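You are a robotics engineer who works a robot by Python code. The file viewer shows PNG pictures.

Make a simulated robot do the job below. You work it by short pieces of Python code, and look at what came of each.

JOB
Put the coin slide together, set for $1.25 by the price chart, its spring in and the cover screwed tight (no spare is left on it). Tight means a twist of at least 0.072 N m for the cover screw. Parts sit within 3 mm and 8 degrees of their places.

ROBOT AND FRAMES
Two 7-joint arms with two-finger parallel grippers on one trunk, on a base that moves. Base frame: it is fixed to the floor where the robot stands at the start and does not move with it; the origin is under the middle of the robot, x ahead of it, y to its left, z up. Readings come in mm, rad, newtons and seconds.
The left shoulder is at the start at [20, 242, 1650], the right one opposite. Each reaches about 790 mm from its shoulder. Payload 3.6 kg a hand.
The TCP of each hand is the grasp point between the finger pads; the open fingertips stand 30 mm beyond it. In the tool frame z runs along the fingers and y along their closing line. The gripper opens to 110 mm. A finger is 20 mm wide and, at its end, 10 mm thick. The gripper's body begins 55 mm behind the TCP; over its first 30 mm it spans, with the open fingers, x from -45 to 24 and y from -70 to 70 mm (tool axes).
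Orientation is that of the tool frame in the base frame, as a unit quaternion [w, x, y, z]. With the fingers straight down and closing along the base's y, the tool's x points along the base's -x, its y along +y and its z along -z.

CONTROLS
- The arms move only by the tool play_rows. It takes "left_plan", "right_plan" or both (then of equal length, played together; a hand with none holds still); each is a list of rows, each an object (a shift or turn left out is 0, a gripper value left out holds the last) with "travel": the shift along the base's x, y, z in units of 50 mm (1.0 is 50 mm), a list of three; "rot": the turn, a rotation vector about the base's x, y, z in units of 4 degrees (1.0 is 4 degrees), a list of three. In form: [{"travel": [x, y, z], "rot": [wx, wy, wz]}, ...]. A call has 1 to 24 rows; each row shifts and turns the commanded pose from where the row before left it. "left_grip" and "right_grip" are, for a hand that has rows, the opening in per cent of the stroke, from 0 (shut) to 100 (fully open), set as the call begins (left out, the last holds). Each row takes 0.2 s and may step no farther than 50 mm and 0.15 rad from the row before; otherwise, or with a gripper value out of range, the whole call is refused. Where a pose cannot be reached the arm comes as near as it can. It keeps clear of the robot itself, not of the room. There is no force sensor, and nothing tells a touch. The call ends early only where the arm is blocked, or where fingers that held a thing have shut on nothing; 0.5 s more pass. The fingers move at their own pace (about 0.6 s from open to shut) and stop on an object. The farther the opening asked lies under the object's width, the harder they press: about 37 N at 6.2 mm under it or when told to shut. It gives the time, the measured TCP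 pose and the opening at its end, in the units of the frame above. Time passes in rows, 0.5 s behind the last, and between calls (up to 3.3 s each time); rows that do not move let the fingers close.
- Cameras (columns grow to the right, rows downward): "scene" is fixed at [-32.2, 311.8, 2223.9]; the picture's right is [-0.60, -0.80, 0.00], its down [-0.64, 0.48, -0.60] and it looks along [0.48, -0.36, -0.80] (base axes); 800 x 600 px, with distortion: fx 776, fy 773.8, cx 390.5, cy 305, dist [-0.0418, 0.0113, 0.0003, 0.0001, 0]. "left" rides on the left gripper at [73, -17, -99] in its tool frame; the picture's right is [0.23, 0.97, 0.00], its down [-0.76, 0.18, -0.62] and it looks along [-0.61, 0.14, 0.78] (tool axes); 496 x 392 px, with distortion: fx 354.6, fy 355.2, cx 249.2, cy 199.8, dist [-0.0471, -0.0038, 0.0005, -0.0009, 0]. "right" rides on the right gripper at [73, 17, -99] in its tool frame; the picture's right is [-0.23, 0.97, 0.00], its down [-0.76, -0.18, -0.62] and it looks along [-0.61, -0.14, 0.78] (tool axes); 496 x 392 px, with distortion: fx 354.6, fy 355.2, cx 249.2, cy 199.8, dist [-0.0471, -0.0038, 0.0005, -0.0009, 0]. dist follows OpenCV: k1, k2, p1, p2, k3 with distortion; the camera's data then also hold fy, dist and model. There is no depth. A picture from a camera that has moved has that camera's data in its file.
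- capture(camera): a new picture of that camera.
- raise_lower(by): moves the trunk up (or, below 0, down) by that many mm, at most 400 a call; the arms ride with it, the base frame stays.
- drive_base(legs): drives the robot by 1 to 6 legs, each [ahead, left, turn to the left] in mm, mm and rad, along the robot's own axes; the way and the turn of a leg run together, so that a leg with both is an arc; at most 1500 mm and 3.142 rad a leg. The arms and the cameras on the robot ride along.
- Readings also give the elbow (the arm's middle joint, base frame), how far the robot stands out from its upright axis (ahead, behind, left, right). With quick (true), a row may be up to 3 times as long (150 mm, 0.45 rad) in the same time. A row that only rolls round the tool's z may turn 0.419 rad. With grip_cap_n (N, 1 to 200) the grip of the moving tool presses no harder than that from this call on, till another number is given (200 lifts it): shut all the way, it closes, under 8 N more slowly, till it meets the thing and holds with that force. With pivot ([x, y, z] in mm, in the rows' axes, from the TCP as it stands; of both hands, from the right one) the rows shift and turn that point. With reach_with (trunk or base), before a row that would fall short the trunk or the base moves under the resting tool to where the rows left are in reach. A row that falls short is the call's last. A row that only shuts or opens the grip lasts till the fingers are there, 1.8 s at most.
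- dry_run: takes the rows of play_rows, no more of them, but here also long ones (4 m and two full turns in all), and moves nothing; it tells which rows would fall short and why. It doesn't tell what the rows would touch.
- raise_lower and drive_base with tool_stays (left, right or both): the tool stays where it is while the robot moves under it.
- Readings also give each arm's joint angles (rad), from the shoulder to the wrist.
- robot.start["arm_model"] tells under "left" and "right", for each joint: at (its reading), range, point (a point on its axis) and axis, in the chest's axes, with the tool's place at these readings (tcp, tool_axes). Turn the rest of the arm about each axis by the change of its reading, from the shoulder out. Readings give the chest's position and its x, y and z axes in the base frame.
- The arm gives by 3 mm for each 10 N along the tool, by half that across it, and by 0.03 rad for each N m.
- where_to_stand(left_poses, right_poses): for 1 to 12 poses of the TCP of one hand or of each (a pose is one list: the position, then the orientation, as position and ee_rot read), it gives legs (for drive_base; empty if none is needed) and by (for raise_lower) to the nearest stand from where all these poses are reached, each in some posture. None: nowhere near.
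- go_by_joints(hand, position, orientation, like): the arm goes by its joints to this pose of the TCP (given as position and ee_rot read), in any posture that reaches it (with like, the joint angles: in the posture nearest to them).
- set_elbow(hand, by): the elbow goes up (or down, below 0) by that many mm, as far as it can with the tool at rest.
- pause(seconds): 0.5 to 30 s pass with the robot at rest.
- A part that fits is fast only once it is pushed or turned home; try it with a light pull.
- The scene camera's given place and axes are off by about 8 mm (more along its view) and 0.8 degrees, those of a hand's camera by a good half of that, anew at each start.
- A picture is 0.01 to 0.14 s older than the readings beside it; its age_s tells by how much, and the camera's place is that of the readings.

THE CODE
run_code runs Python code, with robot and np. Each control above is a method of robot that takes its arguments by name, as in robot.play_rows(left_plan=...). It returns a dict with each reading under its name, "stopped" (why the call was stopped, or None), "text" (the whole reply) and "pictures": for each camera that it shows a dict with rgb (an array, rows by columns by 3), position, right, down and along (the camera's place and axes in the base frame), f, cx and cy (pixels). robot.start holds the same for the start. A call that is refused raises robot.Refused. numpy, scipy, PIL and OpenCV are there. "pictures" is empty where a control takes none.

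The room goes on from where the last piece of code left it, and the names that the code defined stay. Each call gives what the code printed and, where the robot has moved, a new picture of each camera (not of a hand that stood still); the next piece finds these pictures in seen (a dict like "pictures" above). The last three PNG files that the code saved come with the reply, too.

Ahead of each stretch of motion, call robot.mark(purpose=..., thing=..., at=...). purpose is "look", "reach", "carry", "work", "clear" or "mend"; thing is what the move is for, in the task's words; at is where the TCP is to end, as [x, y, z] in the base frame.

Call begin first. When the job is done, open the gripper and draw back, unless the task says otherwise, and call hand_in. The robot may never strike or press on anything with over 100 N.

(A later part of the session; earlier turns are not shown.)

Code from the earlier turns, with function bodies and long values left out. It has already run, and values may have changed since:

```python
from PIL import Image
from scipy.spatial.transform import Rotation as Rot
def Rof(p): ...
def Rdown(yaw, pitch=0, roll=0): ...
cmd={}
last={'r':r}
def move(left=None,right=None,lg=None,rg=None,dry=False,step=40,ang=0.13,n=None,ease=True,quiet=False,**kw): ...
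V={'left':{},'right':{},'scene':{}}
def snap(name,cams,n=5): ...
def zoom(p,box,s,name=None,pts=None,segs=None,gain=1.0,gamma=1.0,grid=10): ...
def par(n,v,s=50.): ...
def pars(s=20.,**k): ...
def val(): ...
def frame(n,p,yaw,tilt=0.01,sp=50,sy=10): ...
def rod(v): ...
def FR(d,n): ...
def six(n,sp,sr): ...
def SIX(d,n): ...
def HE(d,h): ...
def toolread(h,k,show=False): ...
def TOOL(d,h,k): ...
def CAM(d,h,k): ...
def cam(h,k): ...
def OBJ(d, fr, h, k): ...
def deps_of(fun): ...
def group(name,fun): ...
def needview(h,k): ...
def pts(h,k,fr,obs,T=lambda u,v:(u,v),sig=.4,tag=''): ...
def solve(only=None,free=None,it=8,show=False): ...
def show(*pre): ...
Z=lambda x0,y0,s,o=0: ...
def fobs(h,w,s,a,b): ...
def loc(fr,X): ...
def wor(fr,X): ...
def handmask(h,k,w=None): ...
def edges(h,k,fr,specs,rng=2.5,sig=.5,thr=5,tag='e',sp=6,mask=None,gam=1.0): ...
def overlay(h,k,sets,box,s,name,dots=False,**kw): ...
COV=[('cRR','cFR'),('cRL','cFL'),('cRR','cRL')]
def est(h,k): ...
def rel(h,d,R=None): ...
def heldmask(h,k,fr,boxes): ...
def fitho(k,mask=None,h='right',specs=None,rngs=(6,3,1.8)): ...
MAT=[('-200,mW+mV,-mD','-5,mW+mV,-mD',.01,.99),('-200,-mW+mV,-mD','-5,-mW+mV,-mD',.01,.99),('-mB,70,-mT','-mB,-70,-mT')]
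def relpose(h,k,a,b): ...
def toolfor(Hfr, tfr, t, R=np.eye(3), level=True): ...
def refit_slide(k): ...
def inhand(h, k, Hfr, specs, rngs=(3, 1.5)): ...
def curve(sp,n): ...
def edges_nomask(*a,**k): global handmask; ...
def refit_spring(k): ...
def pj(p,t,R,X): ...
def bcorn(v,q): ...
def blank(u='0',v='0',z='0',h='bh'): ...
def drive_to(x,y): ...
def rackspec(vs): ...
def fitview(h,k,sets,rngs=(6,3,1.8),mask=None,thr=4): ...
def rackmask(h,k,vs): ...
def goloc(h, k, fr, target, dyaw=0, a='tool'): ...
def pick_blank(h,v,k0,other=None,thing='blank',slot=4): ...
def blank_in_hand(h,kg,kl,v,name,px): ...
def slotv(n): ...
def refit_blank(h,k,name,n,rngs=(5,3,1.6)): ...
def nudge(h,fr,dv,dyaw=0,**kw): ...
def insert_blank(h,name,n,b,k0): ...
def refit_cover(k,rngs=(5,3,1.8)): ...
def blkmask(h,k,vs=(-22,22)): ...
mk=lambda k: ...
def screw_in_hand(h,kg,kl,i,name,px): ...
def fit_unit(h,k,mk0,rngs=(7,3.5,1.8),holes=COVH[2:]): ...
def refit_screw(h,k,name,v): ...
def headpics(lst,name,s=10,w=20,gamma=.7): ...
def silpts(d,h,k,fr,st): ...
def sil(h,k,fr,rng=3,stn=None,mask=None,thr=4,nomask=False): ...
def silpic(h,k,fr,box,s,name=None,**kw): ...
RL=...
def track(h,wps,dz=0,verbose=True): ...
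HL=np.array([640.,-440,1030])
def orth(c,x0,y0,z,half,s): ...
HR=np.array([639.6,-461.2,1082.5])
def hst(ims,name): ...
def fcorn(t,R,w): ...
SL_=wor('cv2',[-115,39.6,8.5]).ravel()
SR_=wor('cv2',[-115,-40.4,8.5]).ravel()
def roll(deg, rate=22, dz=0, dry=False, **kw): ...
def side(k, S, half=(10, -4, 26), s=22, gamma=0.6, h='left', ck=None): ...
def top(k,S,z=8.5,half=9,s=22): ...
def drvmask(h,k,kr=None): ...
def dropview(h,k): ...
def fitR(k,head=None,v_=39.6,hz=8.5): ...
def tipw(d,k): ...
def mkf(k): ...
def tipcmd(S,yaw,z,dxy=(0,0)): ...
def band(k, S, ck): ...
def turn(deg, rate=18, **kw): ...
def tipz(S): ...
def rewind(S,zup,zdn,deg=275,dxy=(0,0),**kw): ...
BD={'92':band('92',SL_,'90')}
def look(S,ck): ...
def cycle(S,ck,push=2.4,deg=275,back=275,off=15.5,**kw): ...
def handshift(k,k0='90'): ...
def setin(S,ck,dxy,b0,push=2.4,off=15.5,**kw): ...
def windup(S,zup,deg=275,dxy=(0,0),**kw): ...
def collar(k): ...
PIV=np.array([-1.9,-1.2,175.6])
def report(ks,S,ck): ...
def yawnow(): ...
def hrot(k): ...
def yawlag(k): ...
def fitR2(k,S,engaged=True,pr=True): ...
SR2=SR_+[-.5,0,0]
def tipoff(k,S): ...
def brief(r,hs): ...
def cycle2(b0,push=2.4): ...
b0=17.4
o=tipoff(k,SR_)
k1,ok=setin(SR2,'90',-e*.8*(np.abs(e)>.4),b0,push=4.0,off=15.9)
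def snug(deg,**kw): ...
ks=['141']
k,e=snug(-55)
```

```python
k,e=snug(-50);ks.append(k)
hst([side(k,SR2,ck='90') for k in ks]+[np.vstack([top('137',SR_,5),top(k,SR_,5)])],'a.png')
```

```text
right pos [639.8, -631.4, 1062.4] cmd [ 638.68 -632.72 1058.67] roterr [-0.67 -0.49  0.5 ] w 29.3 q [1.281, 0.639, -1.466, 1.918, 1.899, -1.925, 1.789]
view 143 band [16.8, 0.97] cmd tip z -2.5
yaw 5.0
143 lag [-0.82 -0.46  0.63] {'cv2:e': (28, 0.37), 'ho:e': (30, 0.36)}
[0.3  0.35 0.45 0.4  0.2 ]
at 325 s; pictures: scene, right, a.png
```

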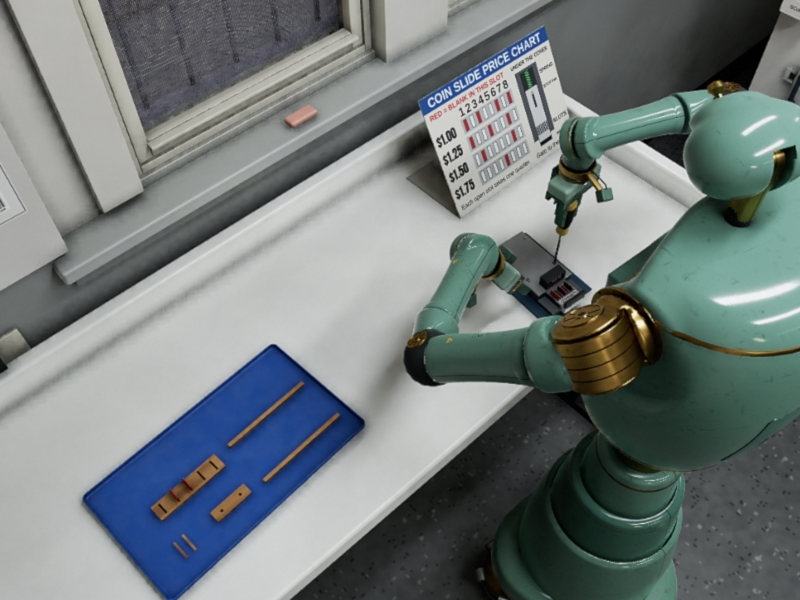

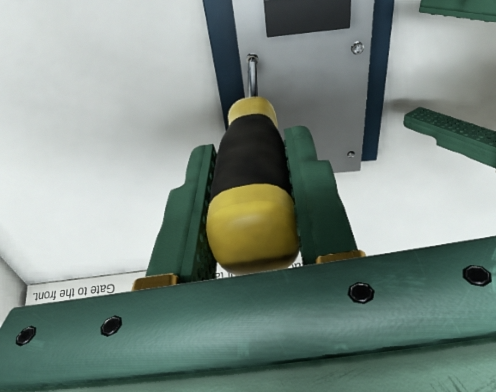

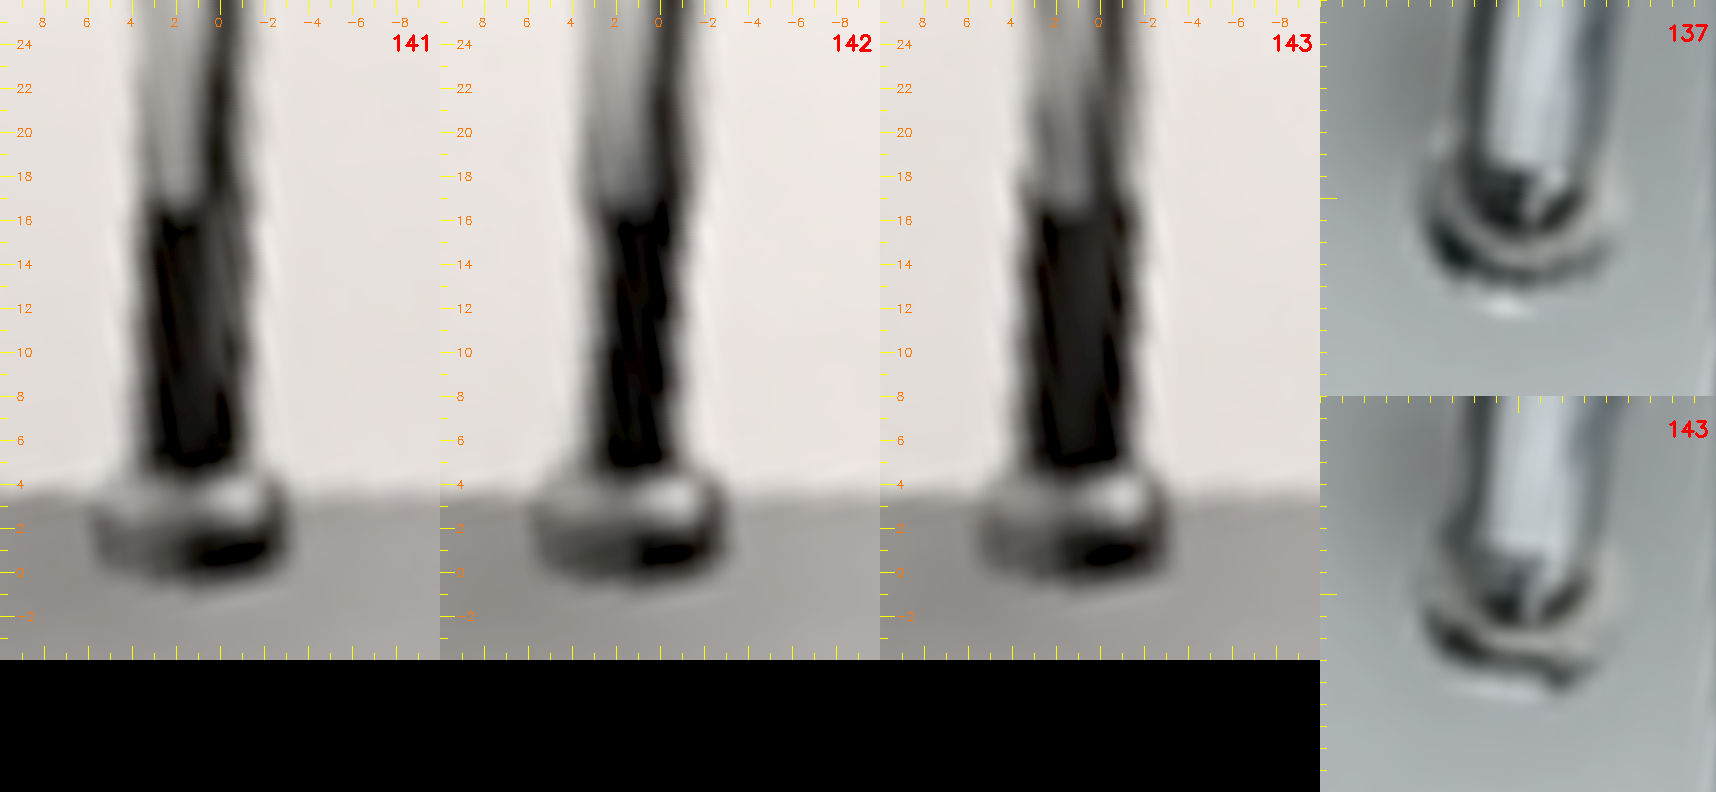

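```python
k=look(SR2,'90');fitR2(k,SR2,engaged=False);fitR2('137',SR2,engaged=False)
hst([top(j,SL_,4.6) for j in('137','142',k)],'a.png')
a=V['left']['119']['rgb'].astype(int);b=V['left'][k]['rgb'].astype(int);Image.fromarray(np.clip(128+2*(b-a),0,255).astype(np.uint8)).resize((992,784)).save('b.png')
```

```text
view 144 band [16.8, 0.97] cmd tip z -2.5
144 lag [-0.82 -0.46  0.63] {'cv2:e': (28, 0.37), 'ho:e': (30, 0.35)}
137 lag [-0.86  0.   -0.4 ] {'cv2:e': (28, 0.38), 'ho:e': (30, 0.31)}
at 325 s; pictures: a.png, b.png
```

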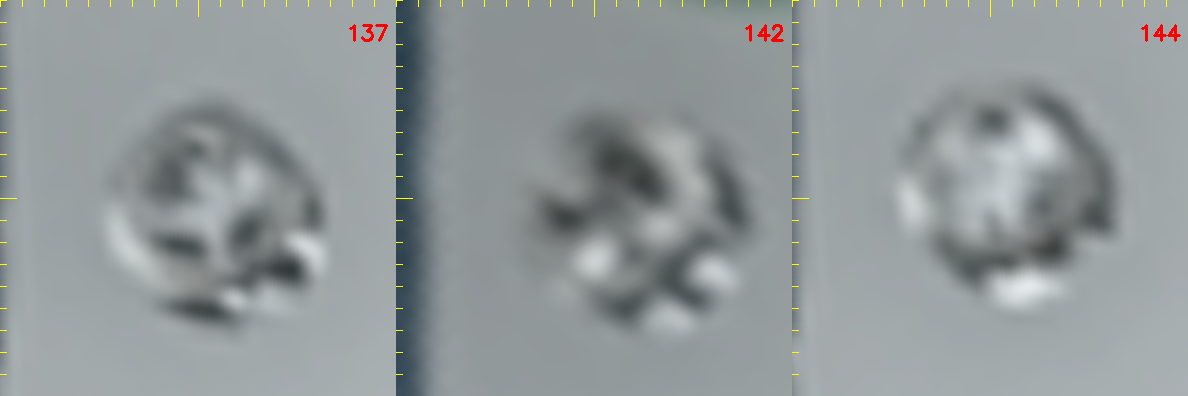

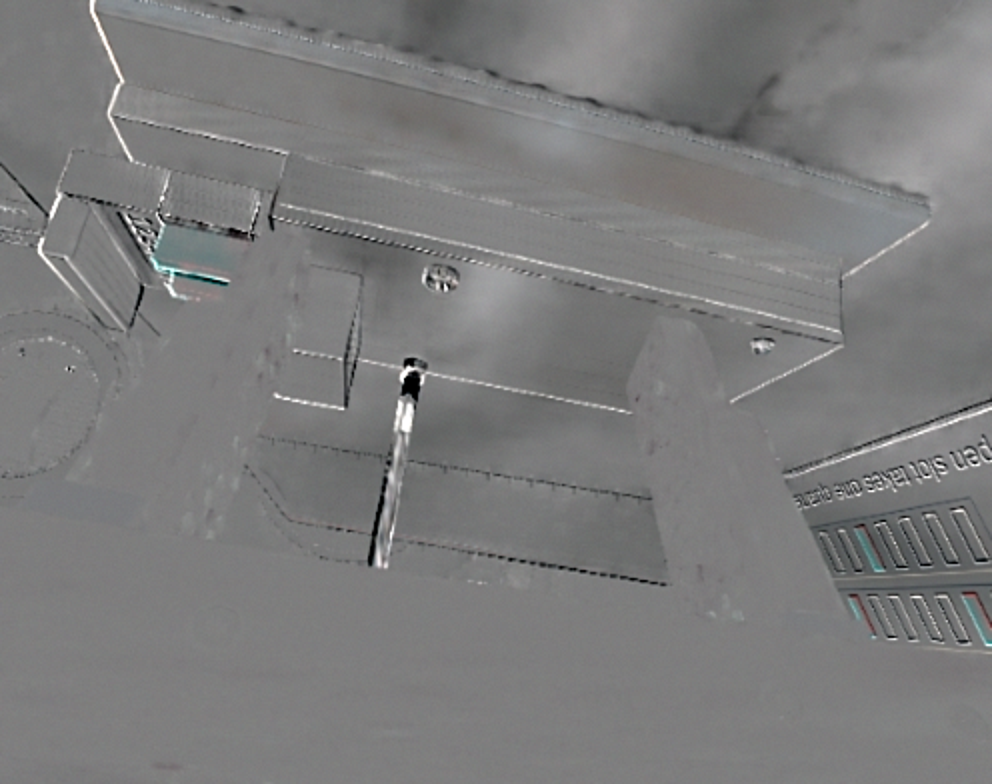

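```python
js=['118','119','121','124','127','130','133','136','138','140','142','144']
ims=[side(j,SL_,ck='90',half=(6,-3,9),s=26) for j in js]
Image.fromarray(np.vstack([np.hstack(ims[:6]),np.hstack(ims[6:])])).save('a.png')
js=['121','124','127','130','133','136','143']
for j in js[:-1]: fitR2(j,SR2,engaged=False,pr=False)
ims=[top(j,SL_,4.6,half=7,s=19) for j in js];hst(ims,'b.png')
```

```text
at 325 s; pictures: a.png, b.png
```

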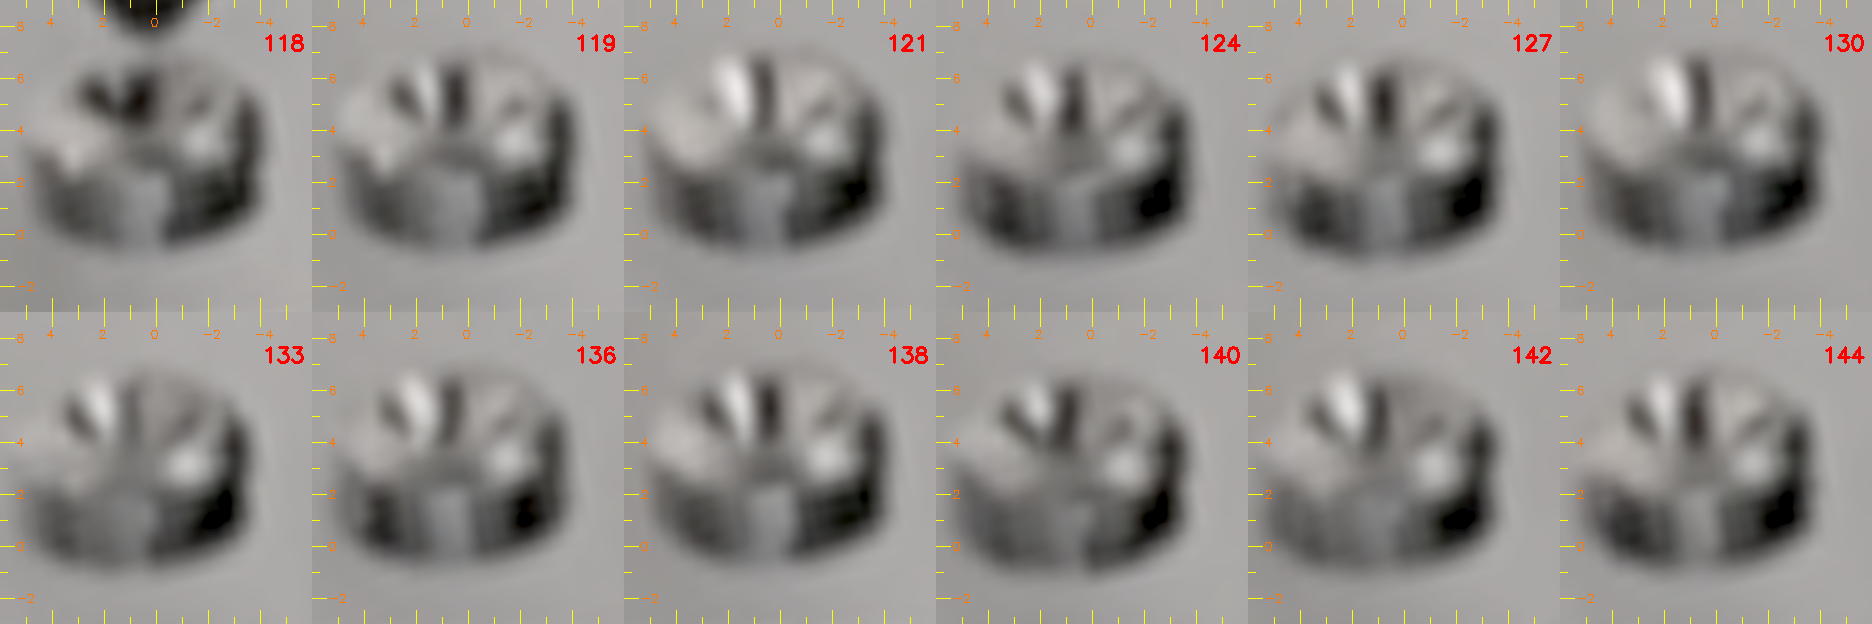

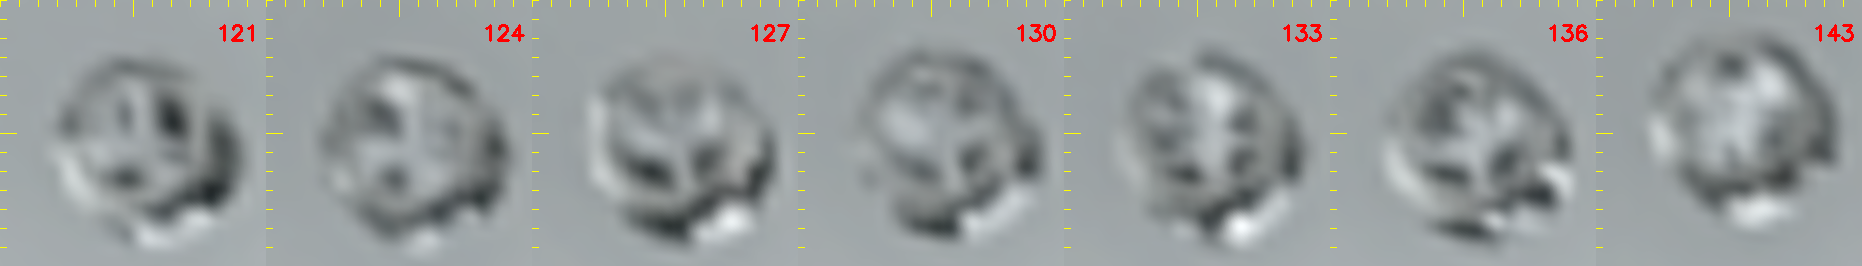

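```python
k,e=snug(-30)
hst([side(j,SR2,ck='90') for j in('143',k)]+[np.vstack([top('143',SR_,5),top(k,SR_,5)])],'a.png')
hst([overlay('right',k,[('cv2',COV),('ho',MAT[:2])],(170,0,440,220),4,None,dots=True)],'b.png')
```

```text
right pos [640.7, -630.8, 1062.8] cmd [ 639.46 -631.86 1058.67] roterr [-0.79 -0.41  1.23] w 29.3 q [1.332, 0.635, -1.527, 1.908, 1.902, -1.868, 2.279]
view 145 band [16.7, 1.22] cmd tip z -2.5
yaw -25.0
145 lag [-0.69 -0.27  1.38] {'cv2:e': (34, 0.28), 'ho:e': (23, 0.3)}
[1.2  1.1  0.9  0.65 0.7 ]
at 326 s; pictures: scene, right, a.png, b.png
```

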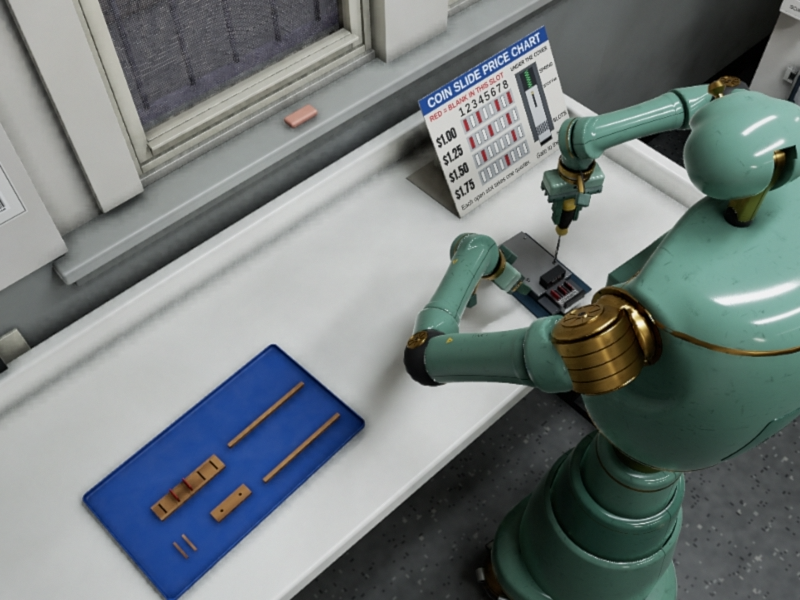

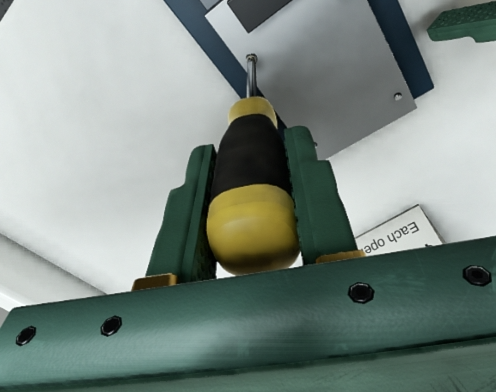

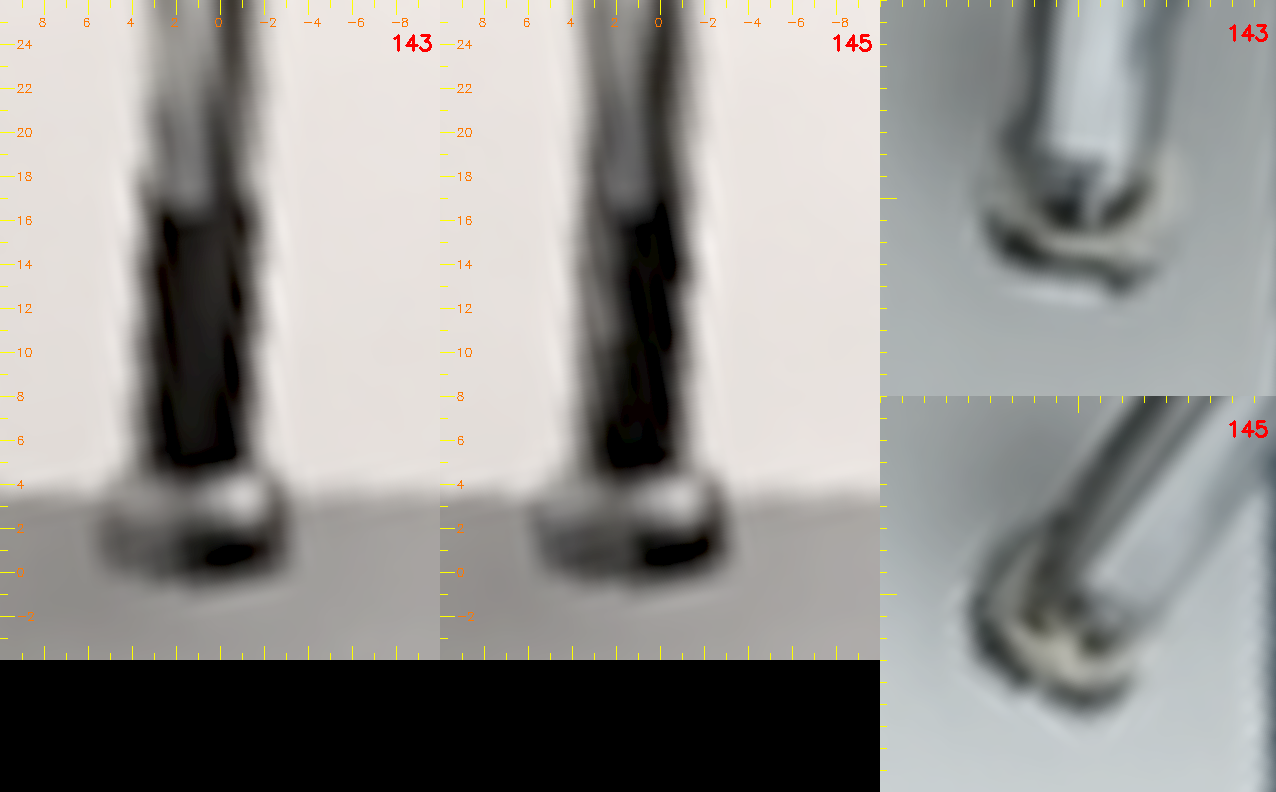

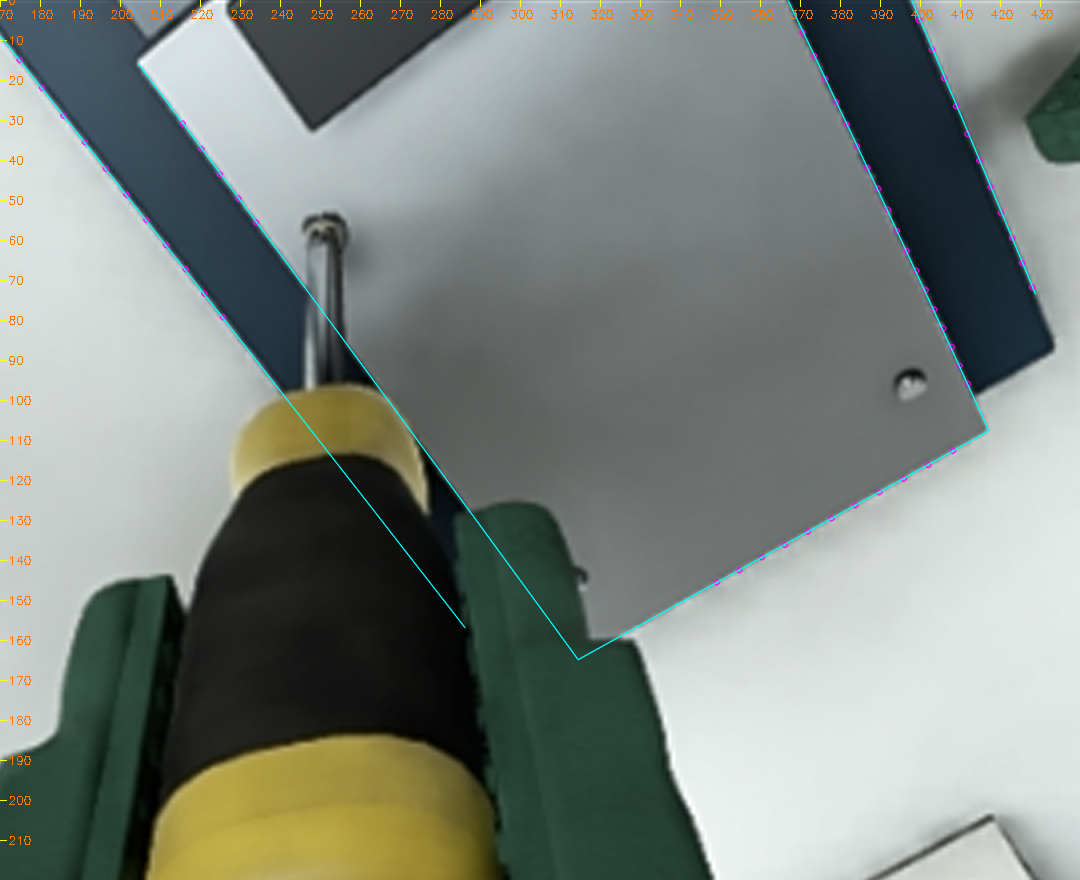

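```python
robot.mark(purpose='clear',thing='right cover screw',at=[float(x) for x in cmd['right'][0]+[0,0,12]])
k,e=snug(4.5);ks=[k]
if e<0:
    r=move(right=rel('right',[0,0,5.5-tipz(SR2)]),step=3);ks.append(look(SR2,'90'))
hst([side(j,SR2,ck='90') for j in ks]+[top(ks[-1],SR_,5)],'a.png')
```

```text
right pos [638.6, -631.4, 1062.0] cmd [ 639.32 -631.96 1058.67] roterr [-0.21 -0.54 -0.93] w 29.3 q [1.325, 0.646, -1.518, 1.918, 1.894, -1.861, 2.232]
view 146 band [16.7, 1.3] cmd tip z -2.5
yaw -20.5
146 lag [-0.25 -0.48 -0.77] {'cv2:e': (36, 0.25), 'ho:e': (24, 0.28)}
[1.2  1.1  0.95 0.7  0.75]
right pos [639.4, -632.8, 1065.8] cmd [ 639.32 -631.96 1066.67] roterr [-0.02 -0.11 -0.82] w 29.3 q [1.333, 0.648, -1.517, 1.915, 1.913, -1.862, 2.227]
view 147 band [19.35, -0.13] cmd tip z 5.5
at 328 s; pictures: scene, right, a.png
```

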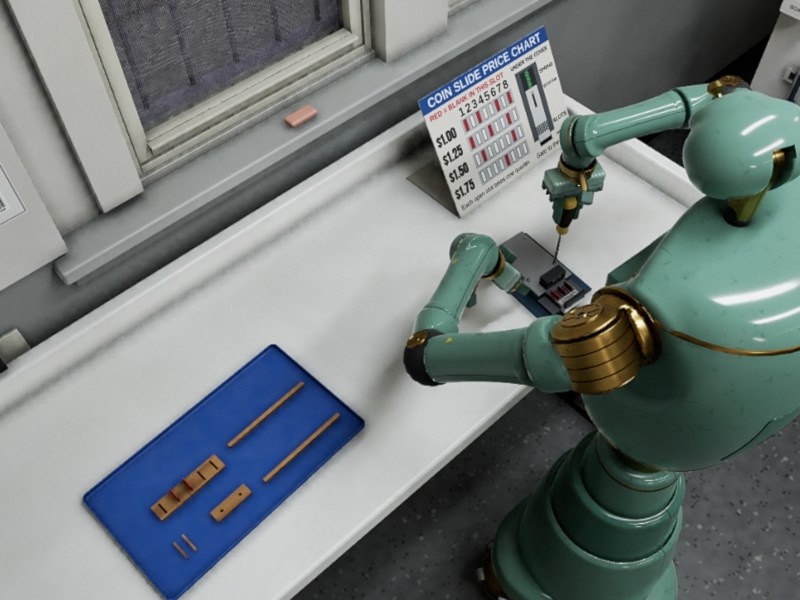

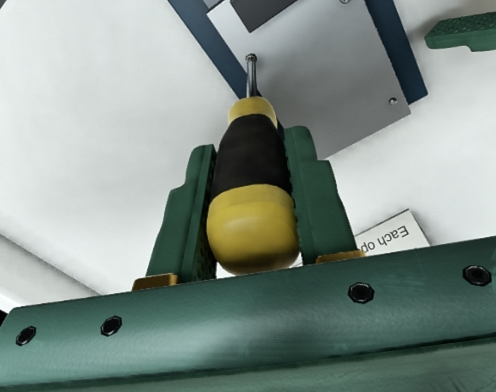

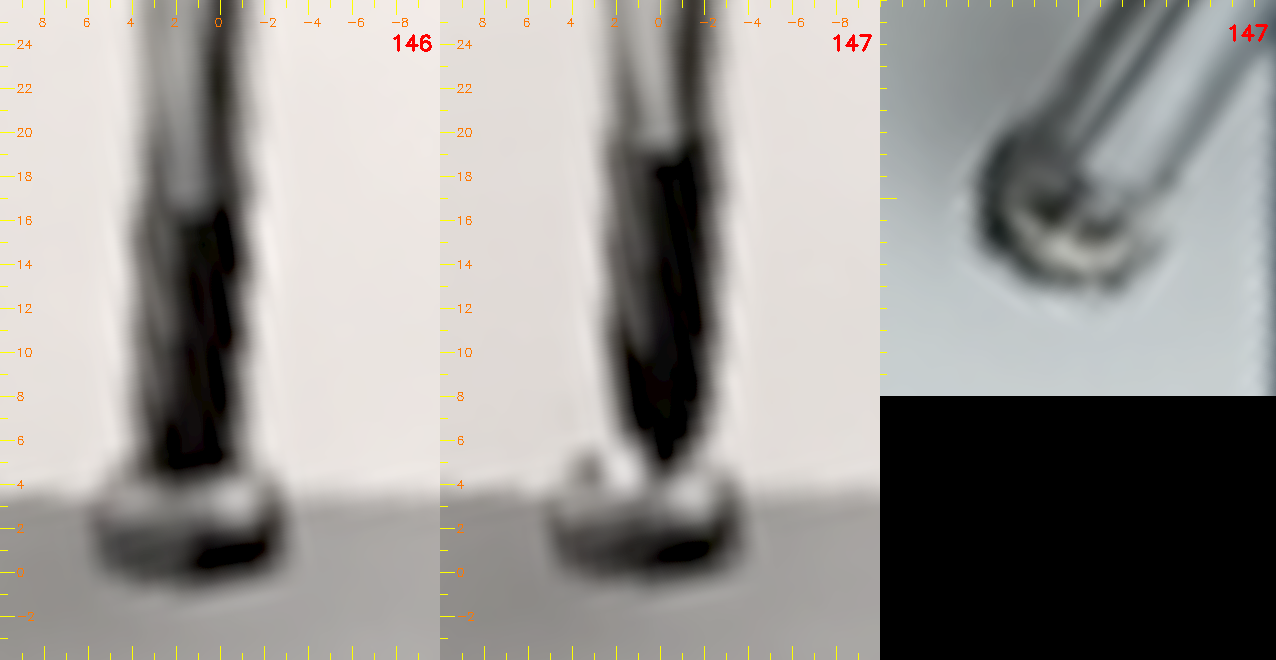

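```python
g=np.array([639.6,-553.9,1069.8])
robot.mark(purpose='carry',thing='screwdriver to the left cover screw',at=[float(x) for x in g])
r=move(right=[(cmd['right'][0]+[0,0,7],None),(cmd['right'][0]+[0,12,11],Rdown(-14)),(g+[0,-8,5],Rdown(5)),(g,Rdown(8.5))],step=14,ang=.1)
k=look(SL_,'90');print(tipoff(k,SL_),tipoff('118',SL_),tipoff('114',SL_),collar(k))
hst([side(k,SL_,ck='90'),np.vstack([top('118',SL_,4.6),top(k,SL_,4.6)]),zoom(V['right'][k],(232,40,272,90),12,gamma=.8),zoom(V['right']['145'],(232,40,272,90),12,gamma=.8)],'a.png')
```

```text
right pos [640.8, -552.8, 1069.2] cmd [ 639.6 -553.9 1069.8] roterr [-0.11 -0.01 -0.48] w 29.3 q [1.319, 0.407, -1.492, 1.794, 1.93, -1.946, 1.866]
view 148 band [23.05, -0.48] cmd tip z 8.63
[-1.23  0.06  8.41] [-0.68 -0.32  7.2 ] [-0.81 -0.46  1.77] [252.97  95.4  113.4  183.85]
at 330 s; pictures: scene, right, a.png
```

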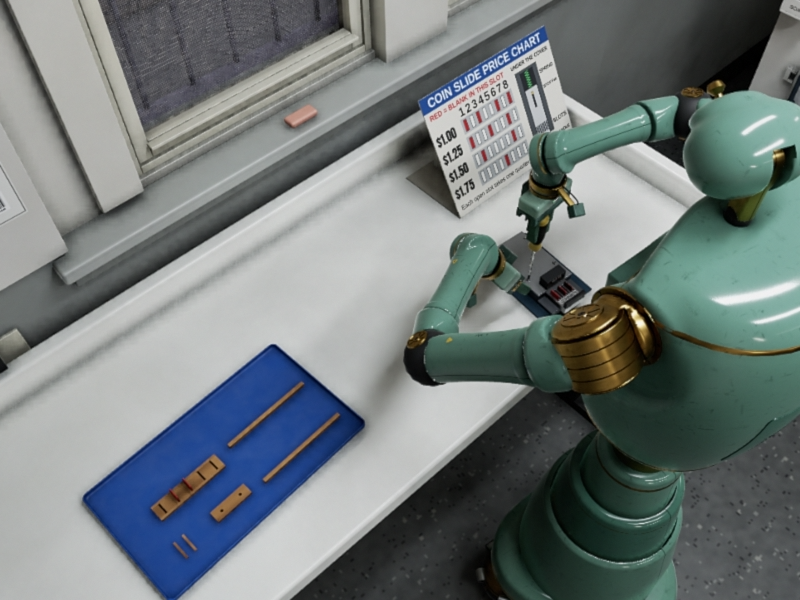

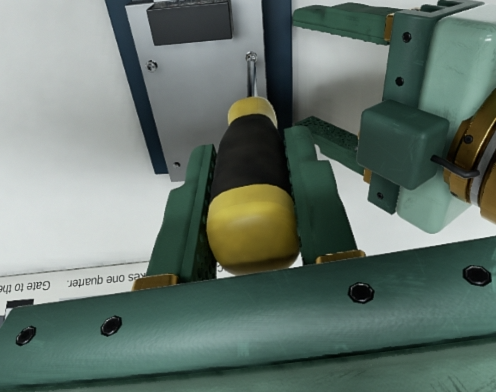

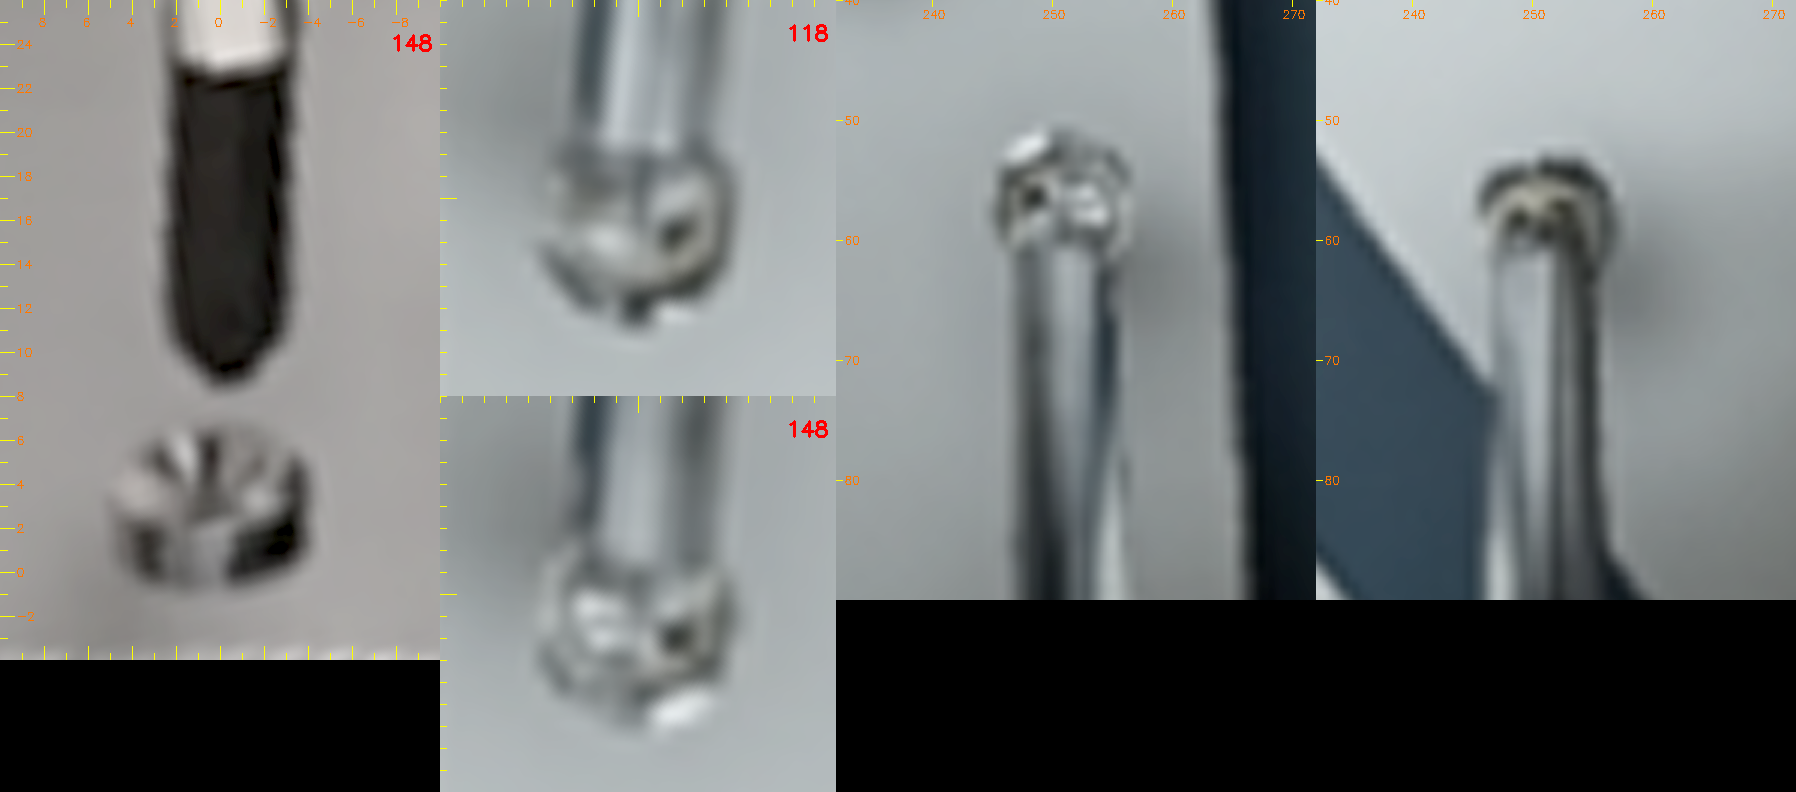

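```python
def snug(deg,S,**kw):
    p,R=cmd['right'];pv=R.apply(PIV);n=int(np.ceil(abs(deg)/12));w=np.r_[.6,np.ones(max(n-1,0)),.4,0]
    r=robot.play_rows(right_plan=[{'rot':[0,0,float(deg*a/w.sum()/4)]} for a in w],pivot=[float(x) for x in pv],**kw);last['r']=r
    R2=Rot.from_euler('z',deg,degrees=True)*R;cmd['right']=(p+pv-R2.apply(PIV),R2);brief(r,['right'])
    assert not r['stopped']
    k=look(S,'90');print('yaw',round(yawnow(),1));e=fitR2(k,S,engaged=False);print(hrot(k)-hrot('141'));return k,e[2]
robot.mark(purpose='work',thing='left cover screw',at=[float(x) for x in cmd['right'][0]+[0,0,-11]])
k,ok=setin(SL_,'90',(.6,0),16.6,push=4.0);ks=[k];fitR2(k,SL_,engaged=False)
if ok:
    k,e=snug(-25,SL_);ks.append(k)
hst([side(j,SL_,ck='90') for j in ks]+[top(ks[-1],SL_,5)],'a.png')
```

```text
right pos [640.4, -552.8, 1062.6] cmd [ 640.2  -553.9  1058.27] roterr [-0.23 -0.02 -0.48] w 29.3 q [1.306, 0.401, -1.496, 1.78, 1.913, -1.937, 1.854]
view 149 band [16.7, 0.65] cmd tip z -2.9
149 lag [-0.3   0.   -0.56] {'cv2:e': (29, 0.13), 'ho:e': (36, 0.32)}
right pos [639.9, -551.4, 1062.9] cmd [ 640.78 -553.12 1058.27] roterr [-0.39 -0.29  1.1 ] w 29.3 q [1.335, 0.4, -1.532, 1.784, 1.906, -1.899, 2.255]
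view 150 band [16.7, 0.5] cmd tip z -2.9
yaw -16.5
150 lag [-0.29 -0.3   1.31] {'cv2:e': (24, 0.44), 'ho:e': (34, 0.28)}
[1.35 1.35 1.15 0.85 0.95]
at 333 s; pictures: scene, right, a.png
```

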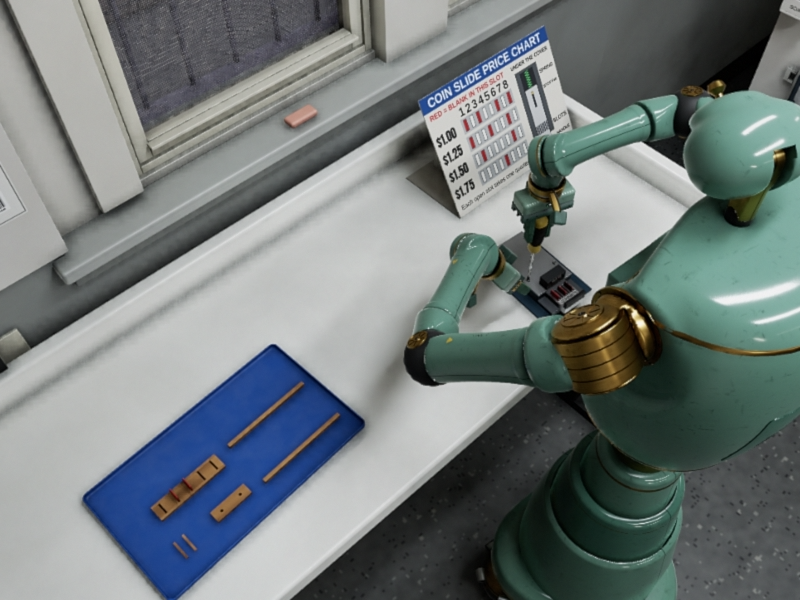

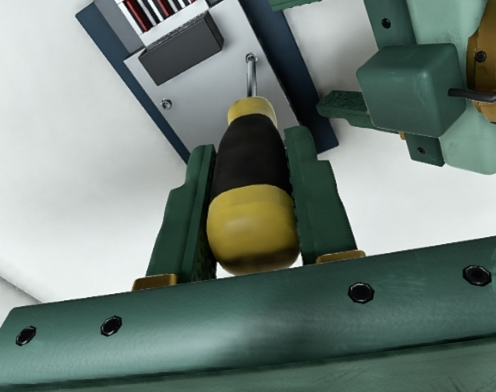

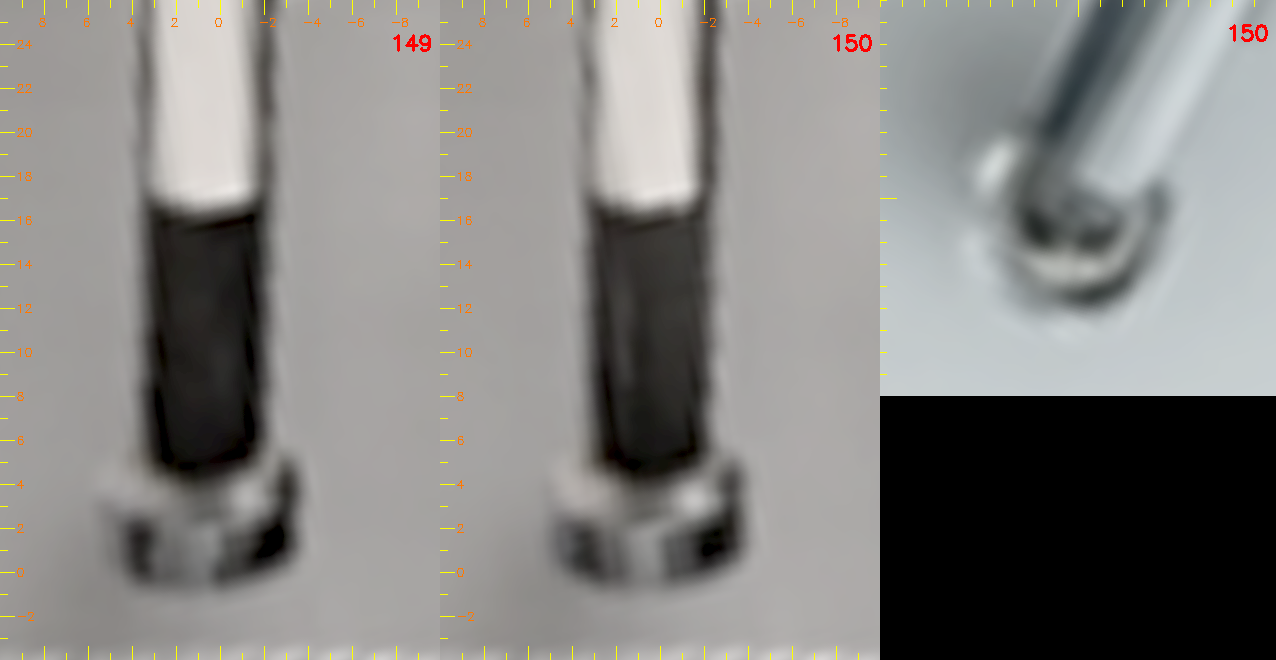

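```python
robot.mark(purpose='clear',thing='left cover screw',at=[float(x) for x in cmd['right'][0]+[0,0,9]])
k,e=snug(4.5,SL_);ks=[k]
if e<0:
    r=move(right=rel('right',[0,0,6-tipz(SL_)]),step=3);ks.append(look(SL_,'90'))
hst([side(j,SL_,ck='90',half=(10,-6,24)) for j in ks]+[side(ks[-1],SR2,ck='90',half=(10,-6,24))]+[top(ks[-1],SL_,5)],'a.png')
```

```text
right pos [639.8, -552.4, 1062.3] cmd [ 640.65 -553.24 1058.27] roterr [-0.14 -0.22 -0.86] w 29.3 q [1.33, 0.405, -1.525, 1.784, 1.906, -1.897, 2.203]
view 151 band [16.6, 0.75] cmd tip z -2.9
yaw -12.0
151 lag [-0.12 -0.22 -0.99] {'cv2:e': (22, 0.34), 'ho:e': (36, 0.22)}
[1.35 1.4  1.15 0.85 0.9 ]
right pos [642.0, -551.7, 1065.8] cmd [ 640.65 -553.24 1067.17] roterr [ 0.    0.   -0.74] w 29.3 q [1.34, 0.407, -1.525, 1.787, 1.923, -1.901, 2.206]
view 152 band [19.9, -0.73] cmd tip z 6.0
at 334 s; pictures: scene, right, a.png
```

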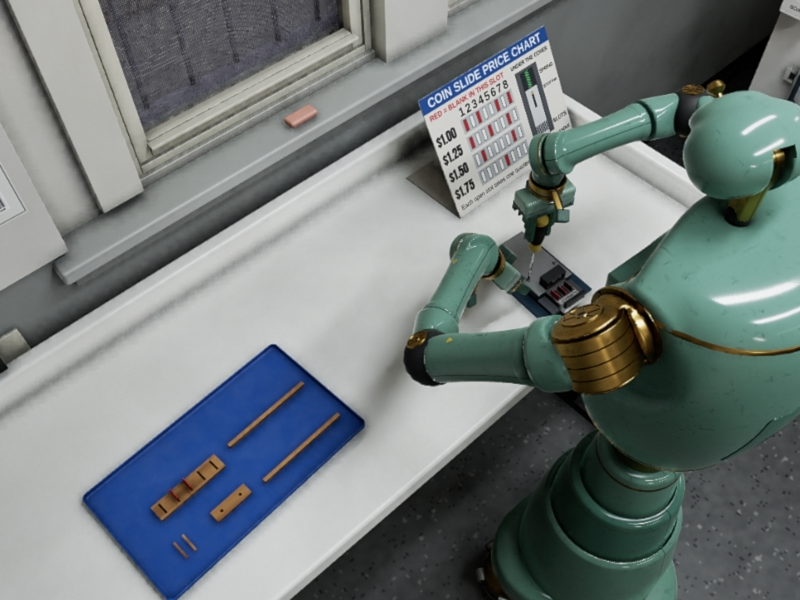

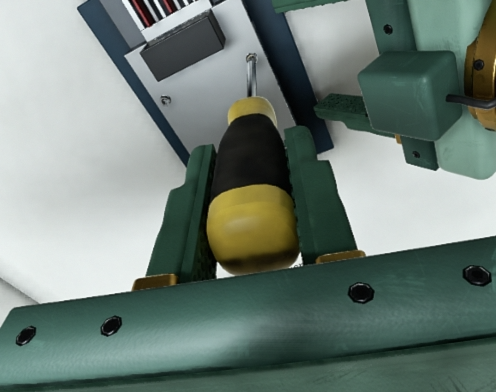

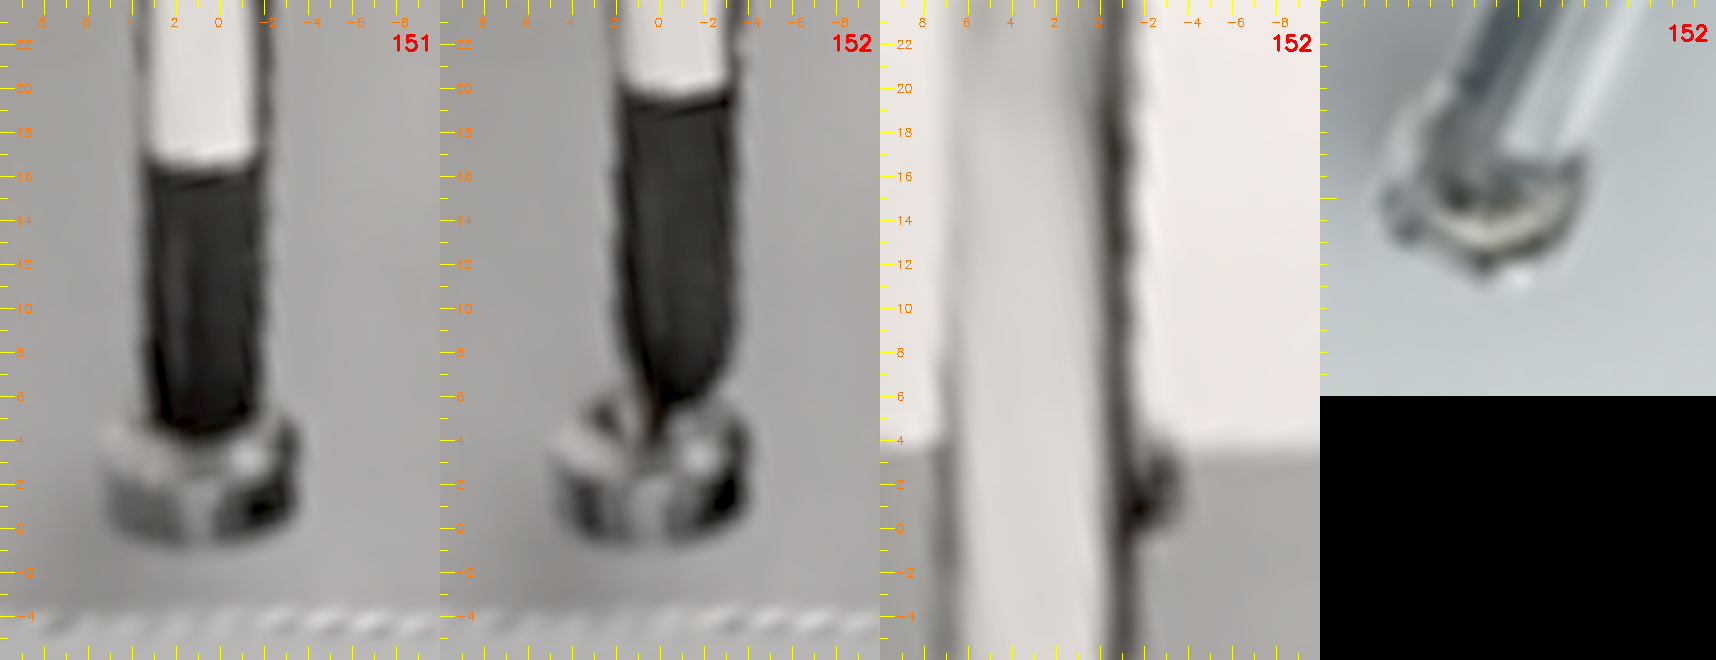

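```python
robot.mark(purpose='carry',thing='screwdriver back to the left hand',at=[float(x) for x in HR])
RWp=[(cmd['right'][0]+[0,0,13],Rdown(-8)),(HR+[0,0,-.5],Rdown(10))]
LWp=[(HL,RL)]
move(left=LWp,right=RWp,step=13,ang=.11,dry=True)
r=move(left=LWp,right=RWp,step=13,ang=.11)
snap('153',['left','right','scene'])
hst([np.vstack([V[h][j]['rgb'] for j in('88','153')]) for h in('left','right')],'a.png')
```

```text
10 every row is in reach
left pos [640.3, -441.6, 1029.1] cmd [ 640. -440. 1030.] roterr [ 0.11 -0.34  0.46] w 69.8 q [0.407, 0.51, -0.733, 1.47, 2.59, -1.176, -1.401]
right pos [639.2, -460.2, 1081.6] cmd [ 639.6 -461.2 1082. ] roterr [-0.11 -0.01 -0.71] w 29.3 q [1.356, 0.124, -1.496, 1.578, 1.962, -1.976, 1.923]
at 338 s; pictures: scene, right, left, a.png
```

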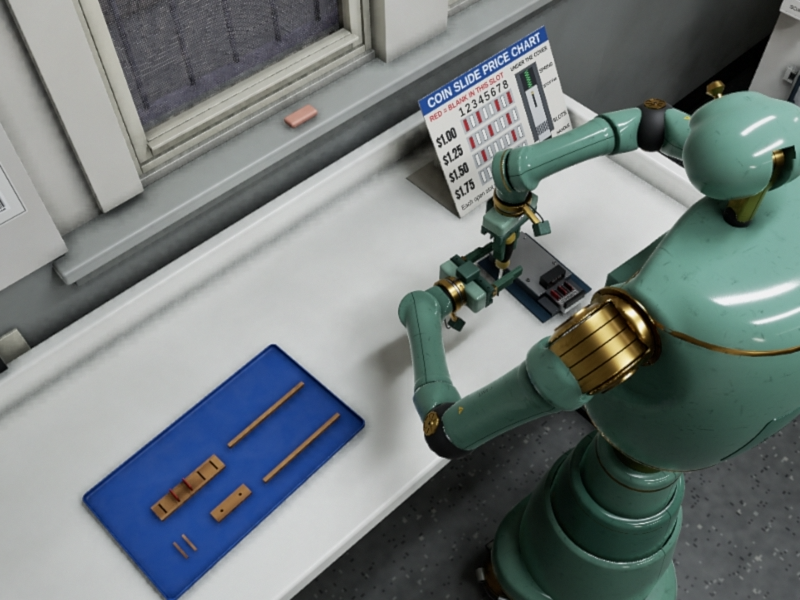

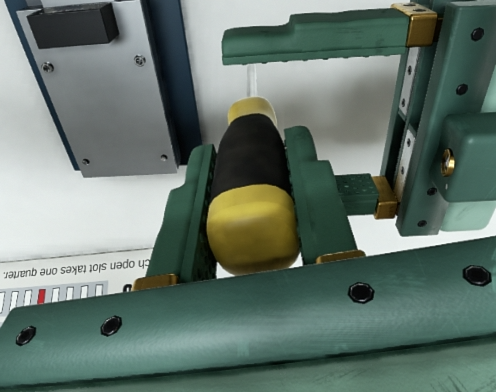

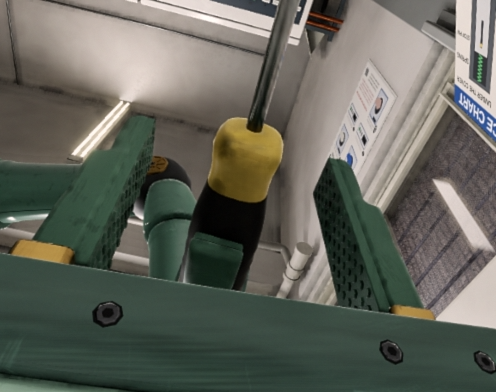

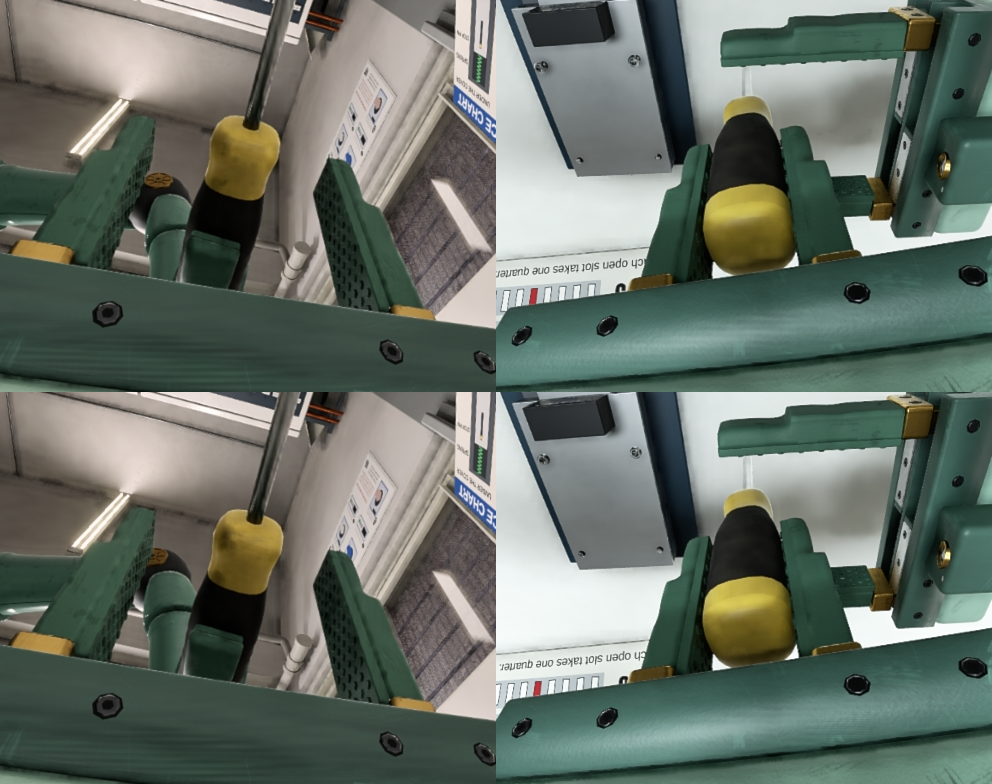

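```python
robot.mark(purpose='reach',thing='screwdriver neck',at=[float(x) for x in HL])
r=move(left=rel('left',[0,0,0]),lg=0)
assert 24<r['left_gripper_width']<29
robot.mark(purpose='clear',thing='screwdriver (right hand lets go)',at=[float(x) for x in HR+[0,0,82]])
r=move(right=rel('right',[0,0,0]),rg=60)
r=move(right=rel('right',[0,0,82]),step=28)
snap('154',['left','right','scene'])
hst([np.vstack([V[h][j]['rgb'] for j in('86','154')]) for h in('left','right')],'a.png')
hst([zoom(V['scene']['154'],(410,20,580,220),5,grid=0),np.ascontiguousarray(np.rot90(zoom(V['right']['141'],(90,0,400,175),4,grid=0,gamma=.7),-1))],'b.png')
```

```text
left pos [640.8, -441.6, 1029.0] cmd [ 640. -440. 1030.] roterr [ 0.11 -0.23 -0.11] w 26.6 q [0.412, 0.506, -0.735, 1.461, 2.595, -1.187, -1.398]
right pos [639.6, -460.0, 1082.0] cmd [ 639.6 -461.2 1082. ] roterr [-0.24  0.09 -0.82] w 60.2 q [1.358, 0.122, -1.496, 1.573, 1.967, -1.976, 1.922]
right pos [640.8, -460.9, 1164.3] cmd [ 639.6 -461.2 1164. ] roterr [ 0.    0.   -0.82] w 60.2 q [1.538, 0.127, -1.456, 1.611, 2.197, -2.068, 2.011]
at 340 s; pictures: scene, right, left, a.png, b.png
```

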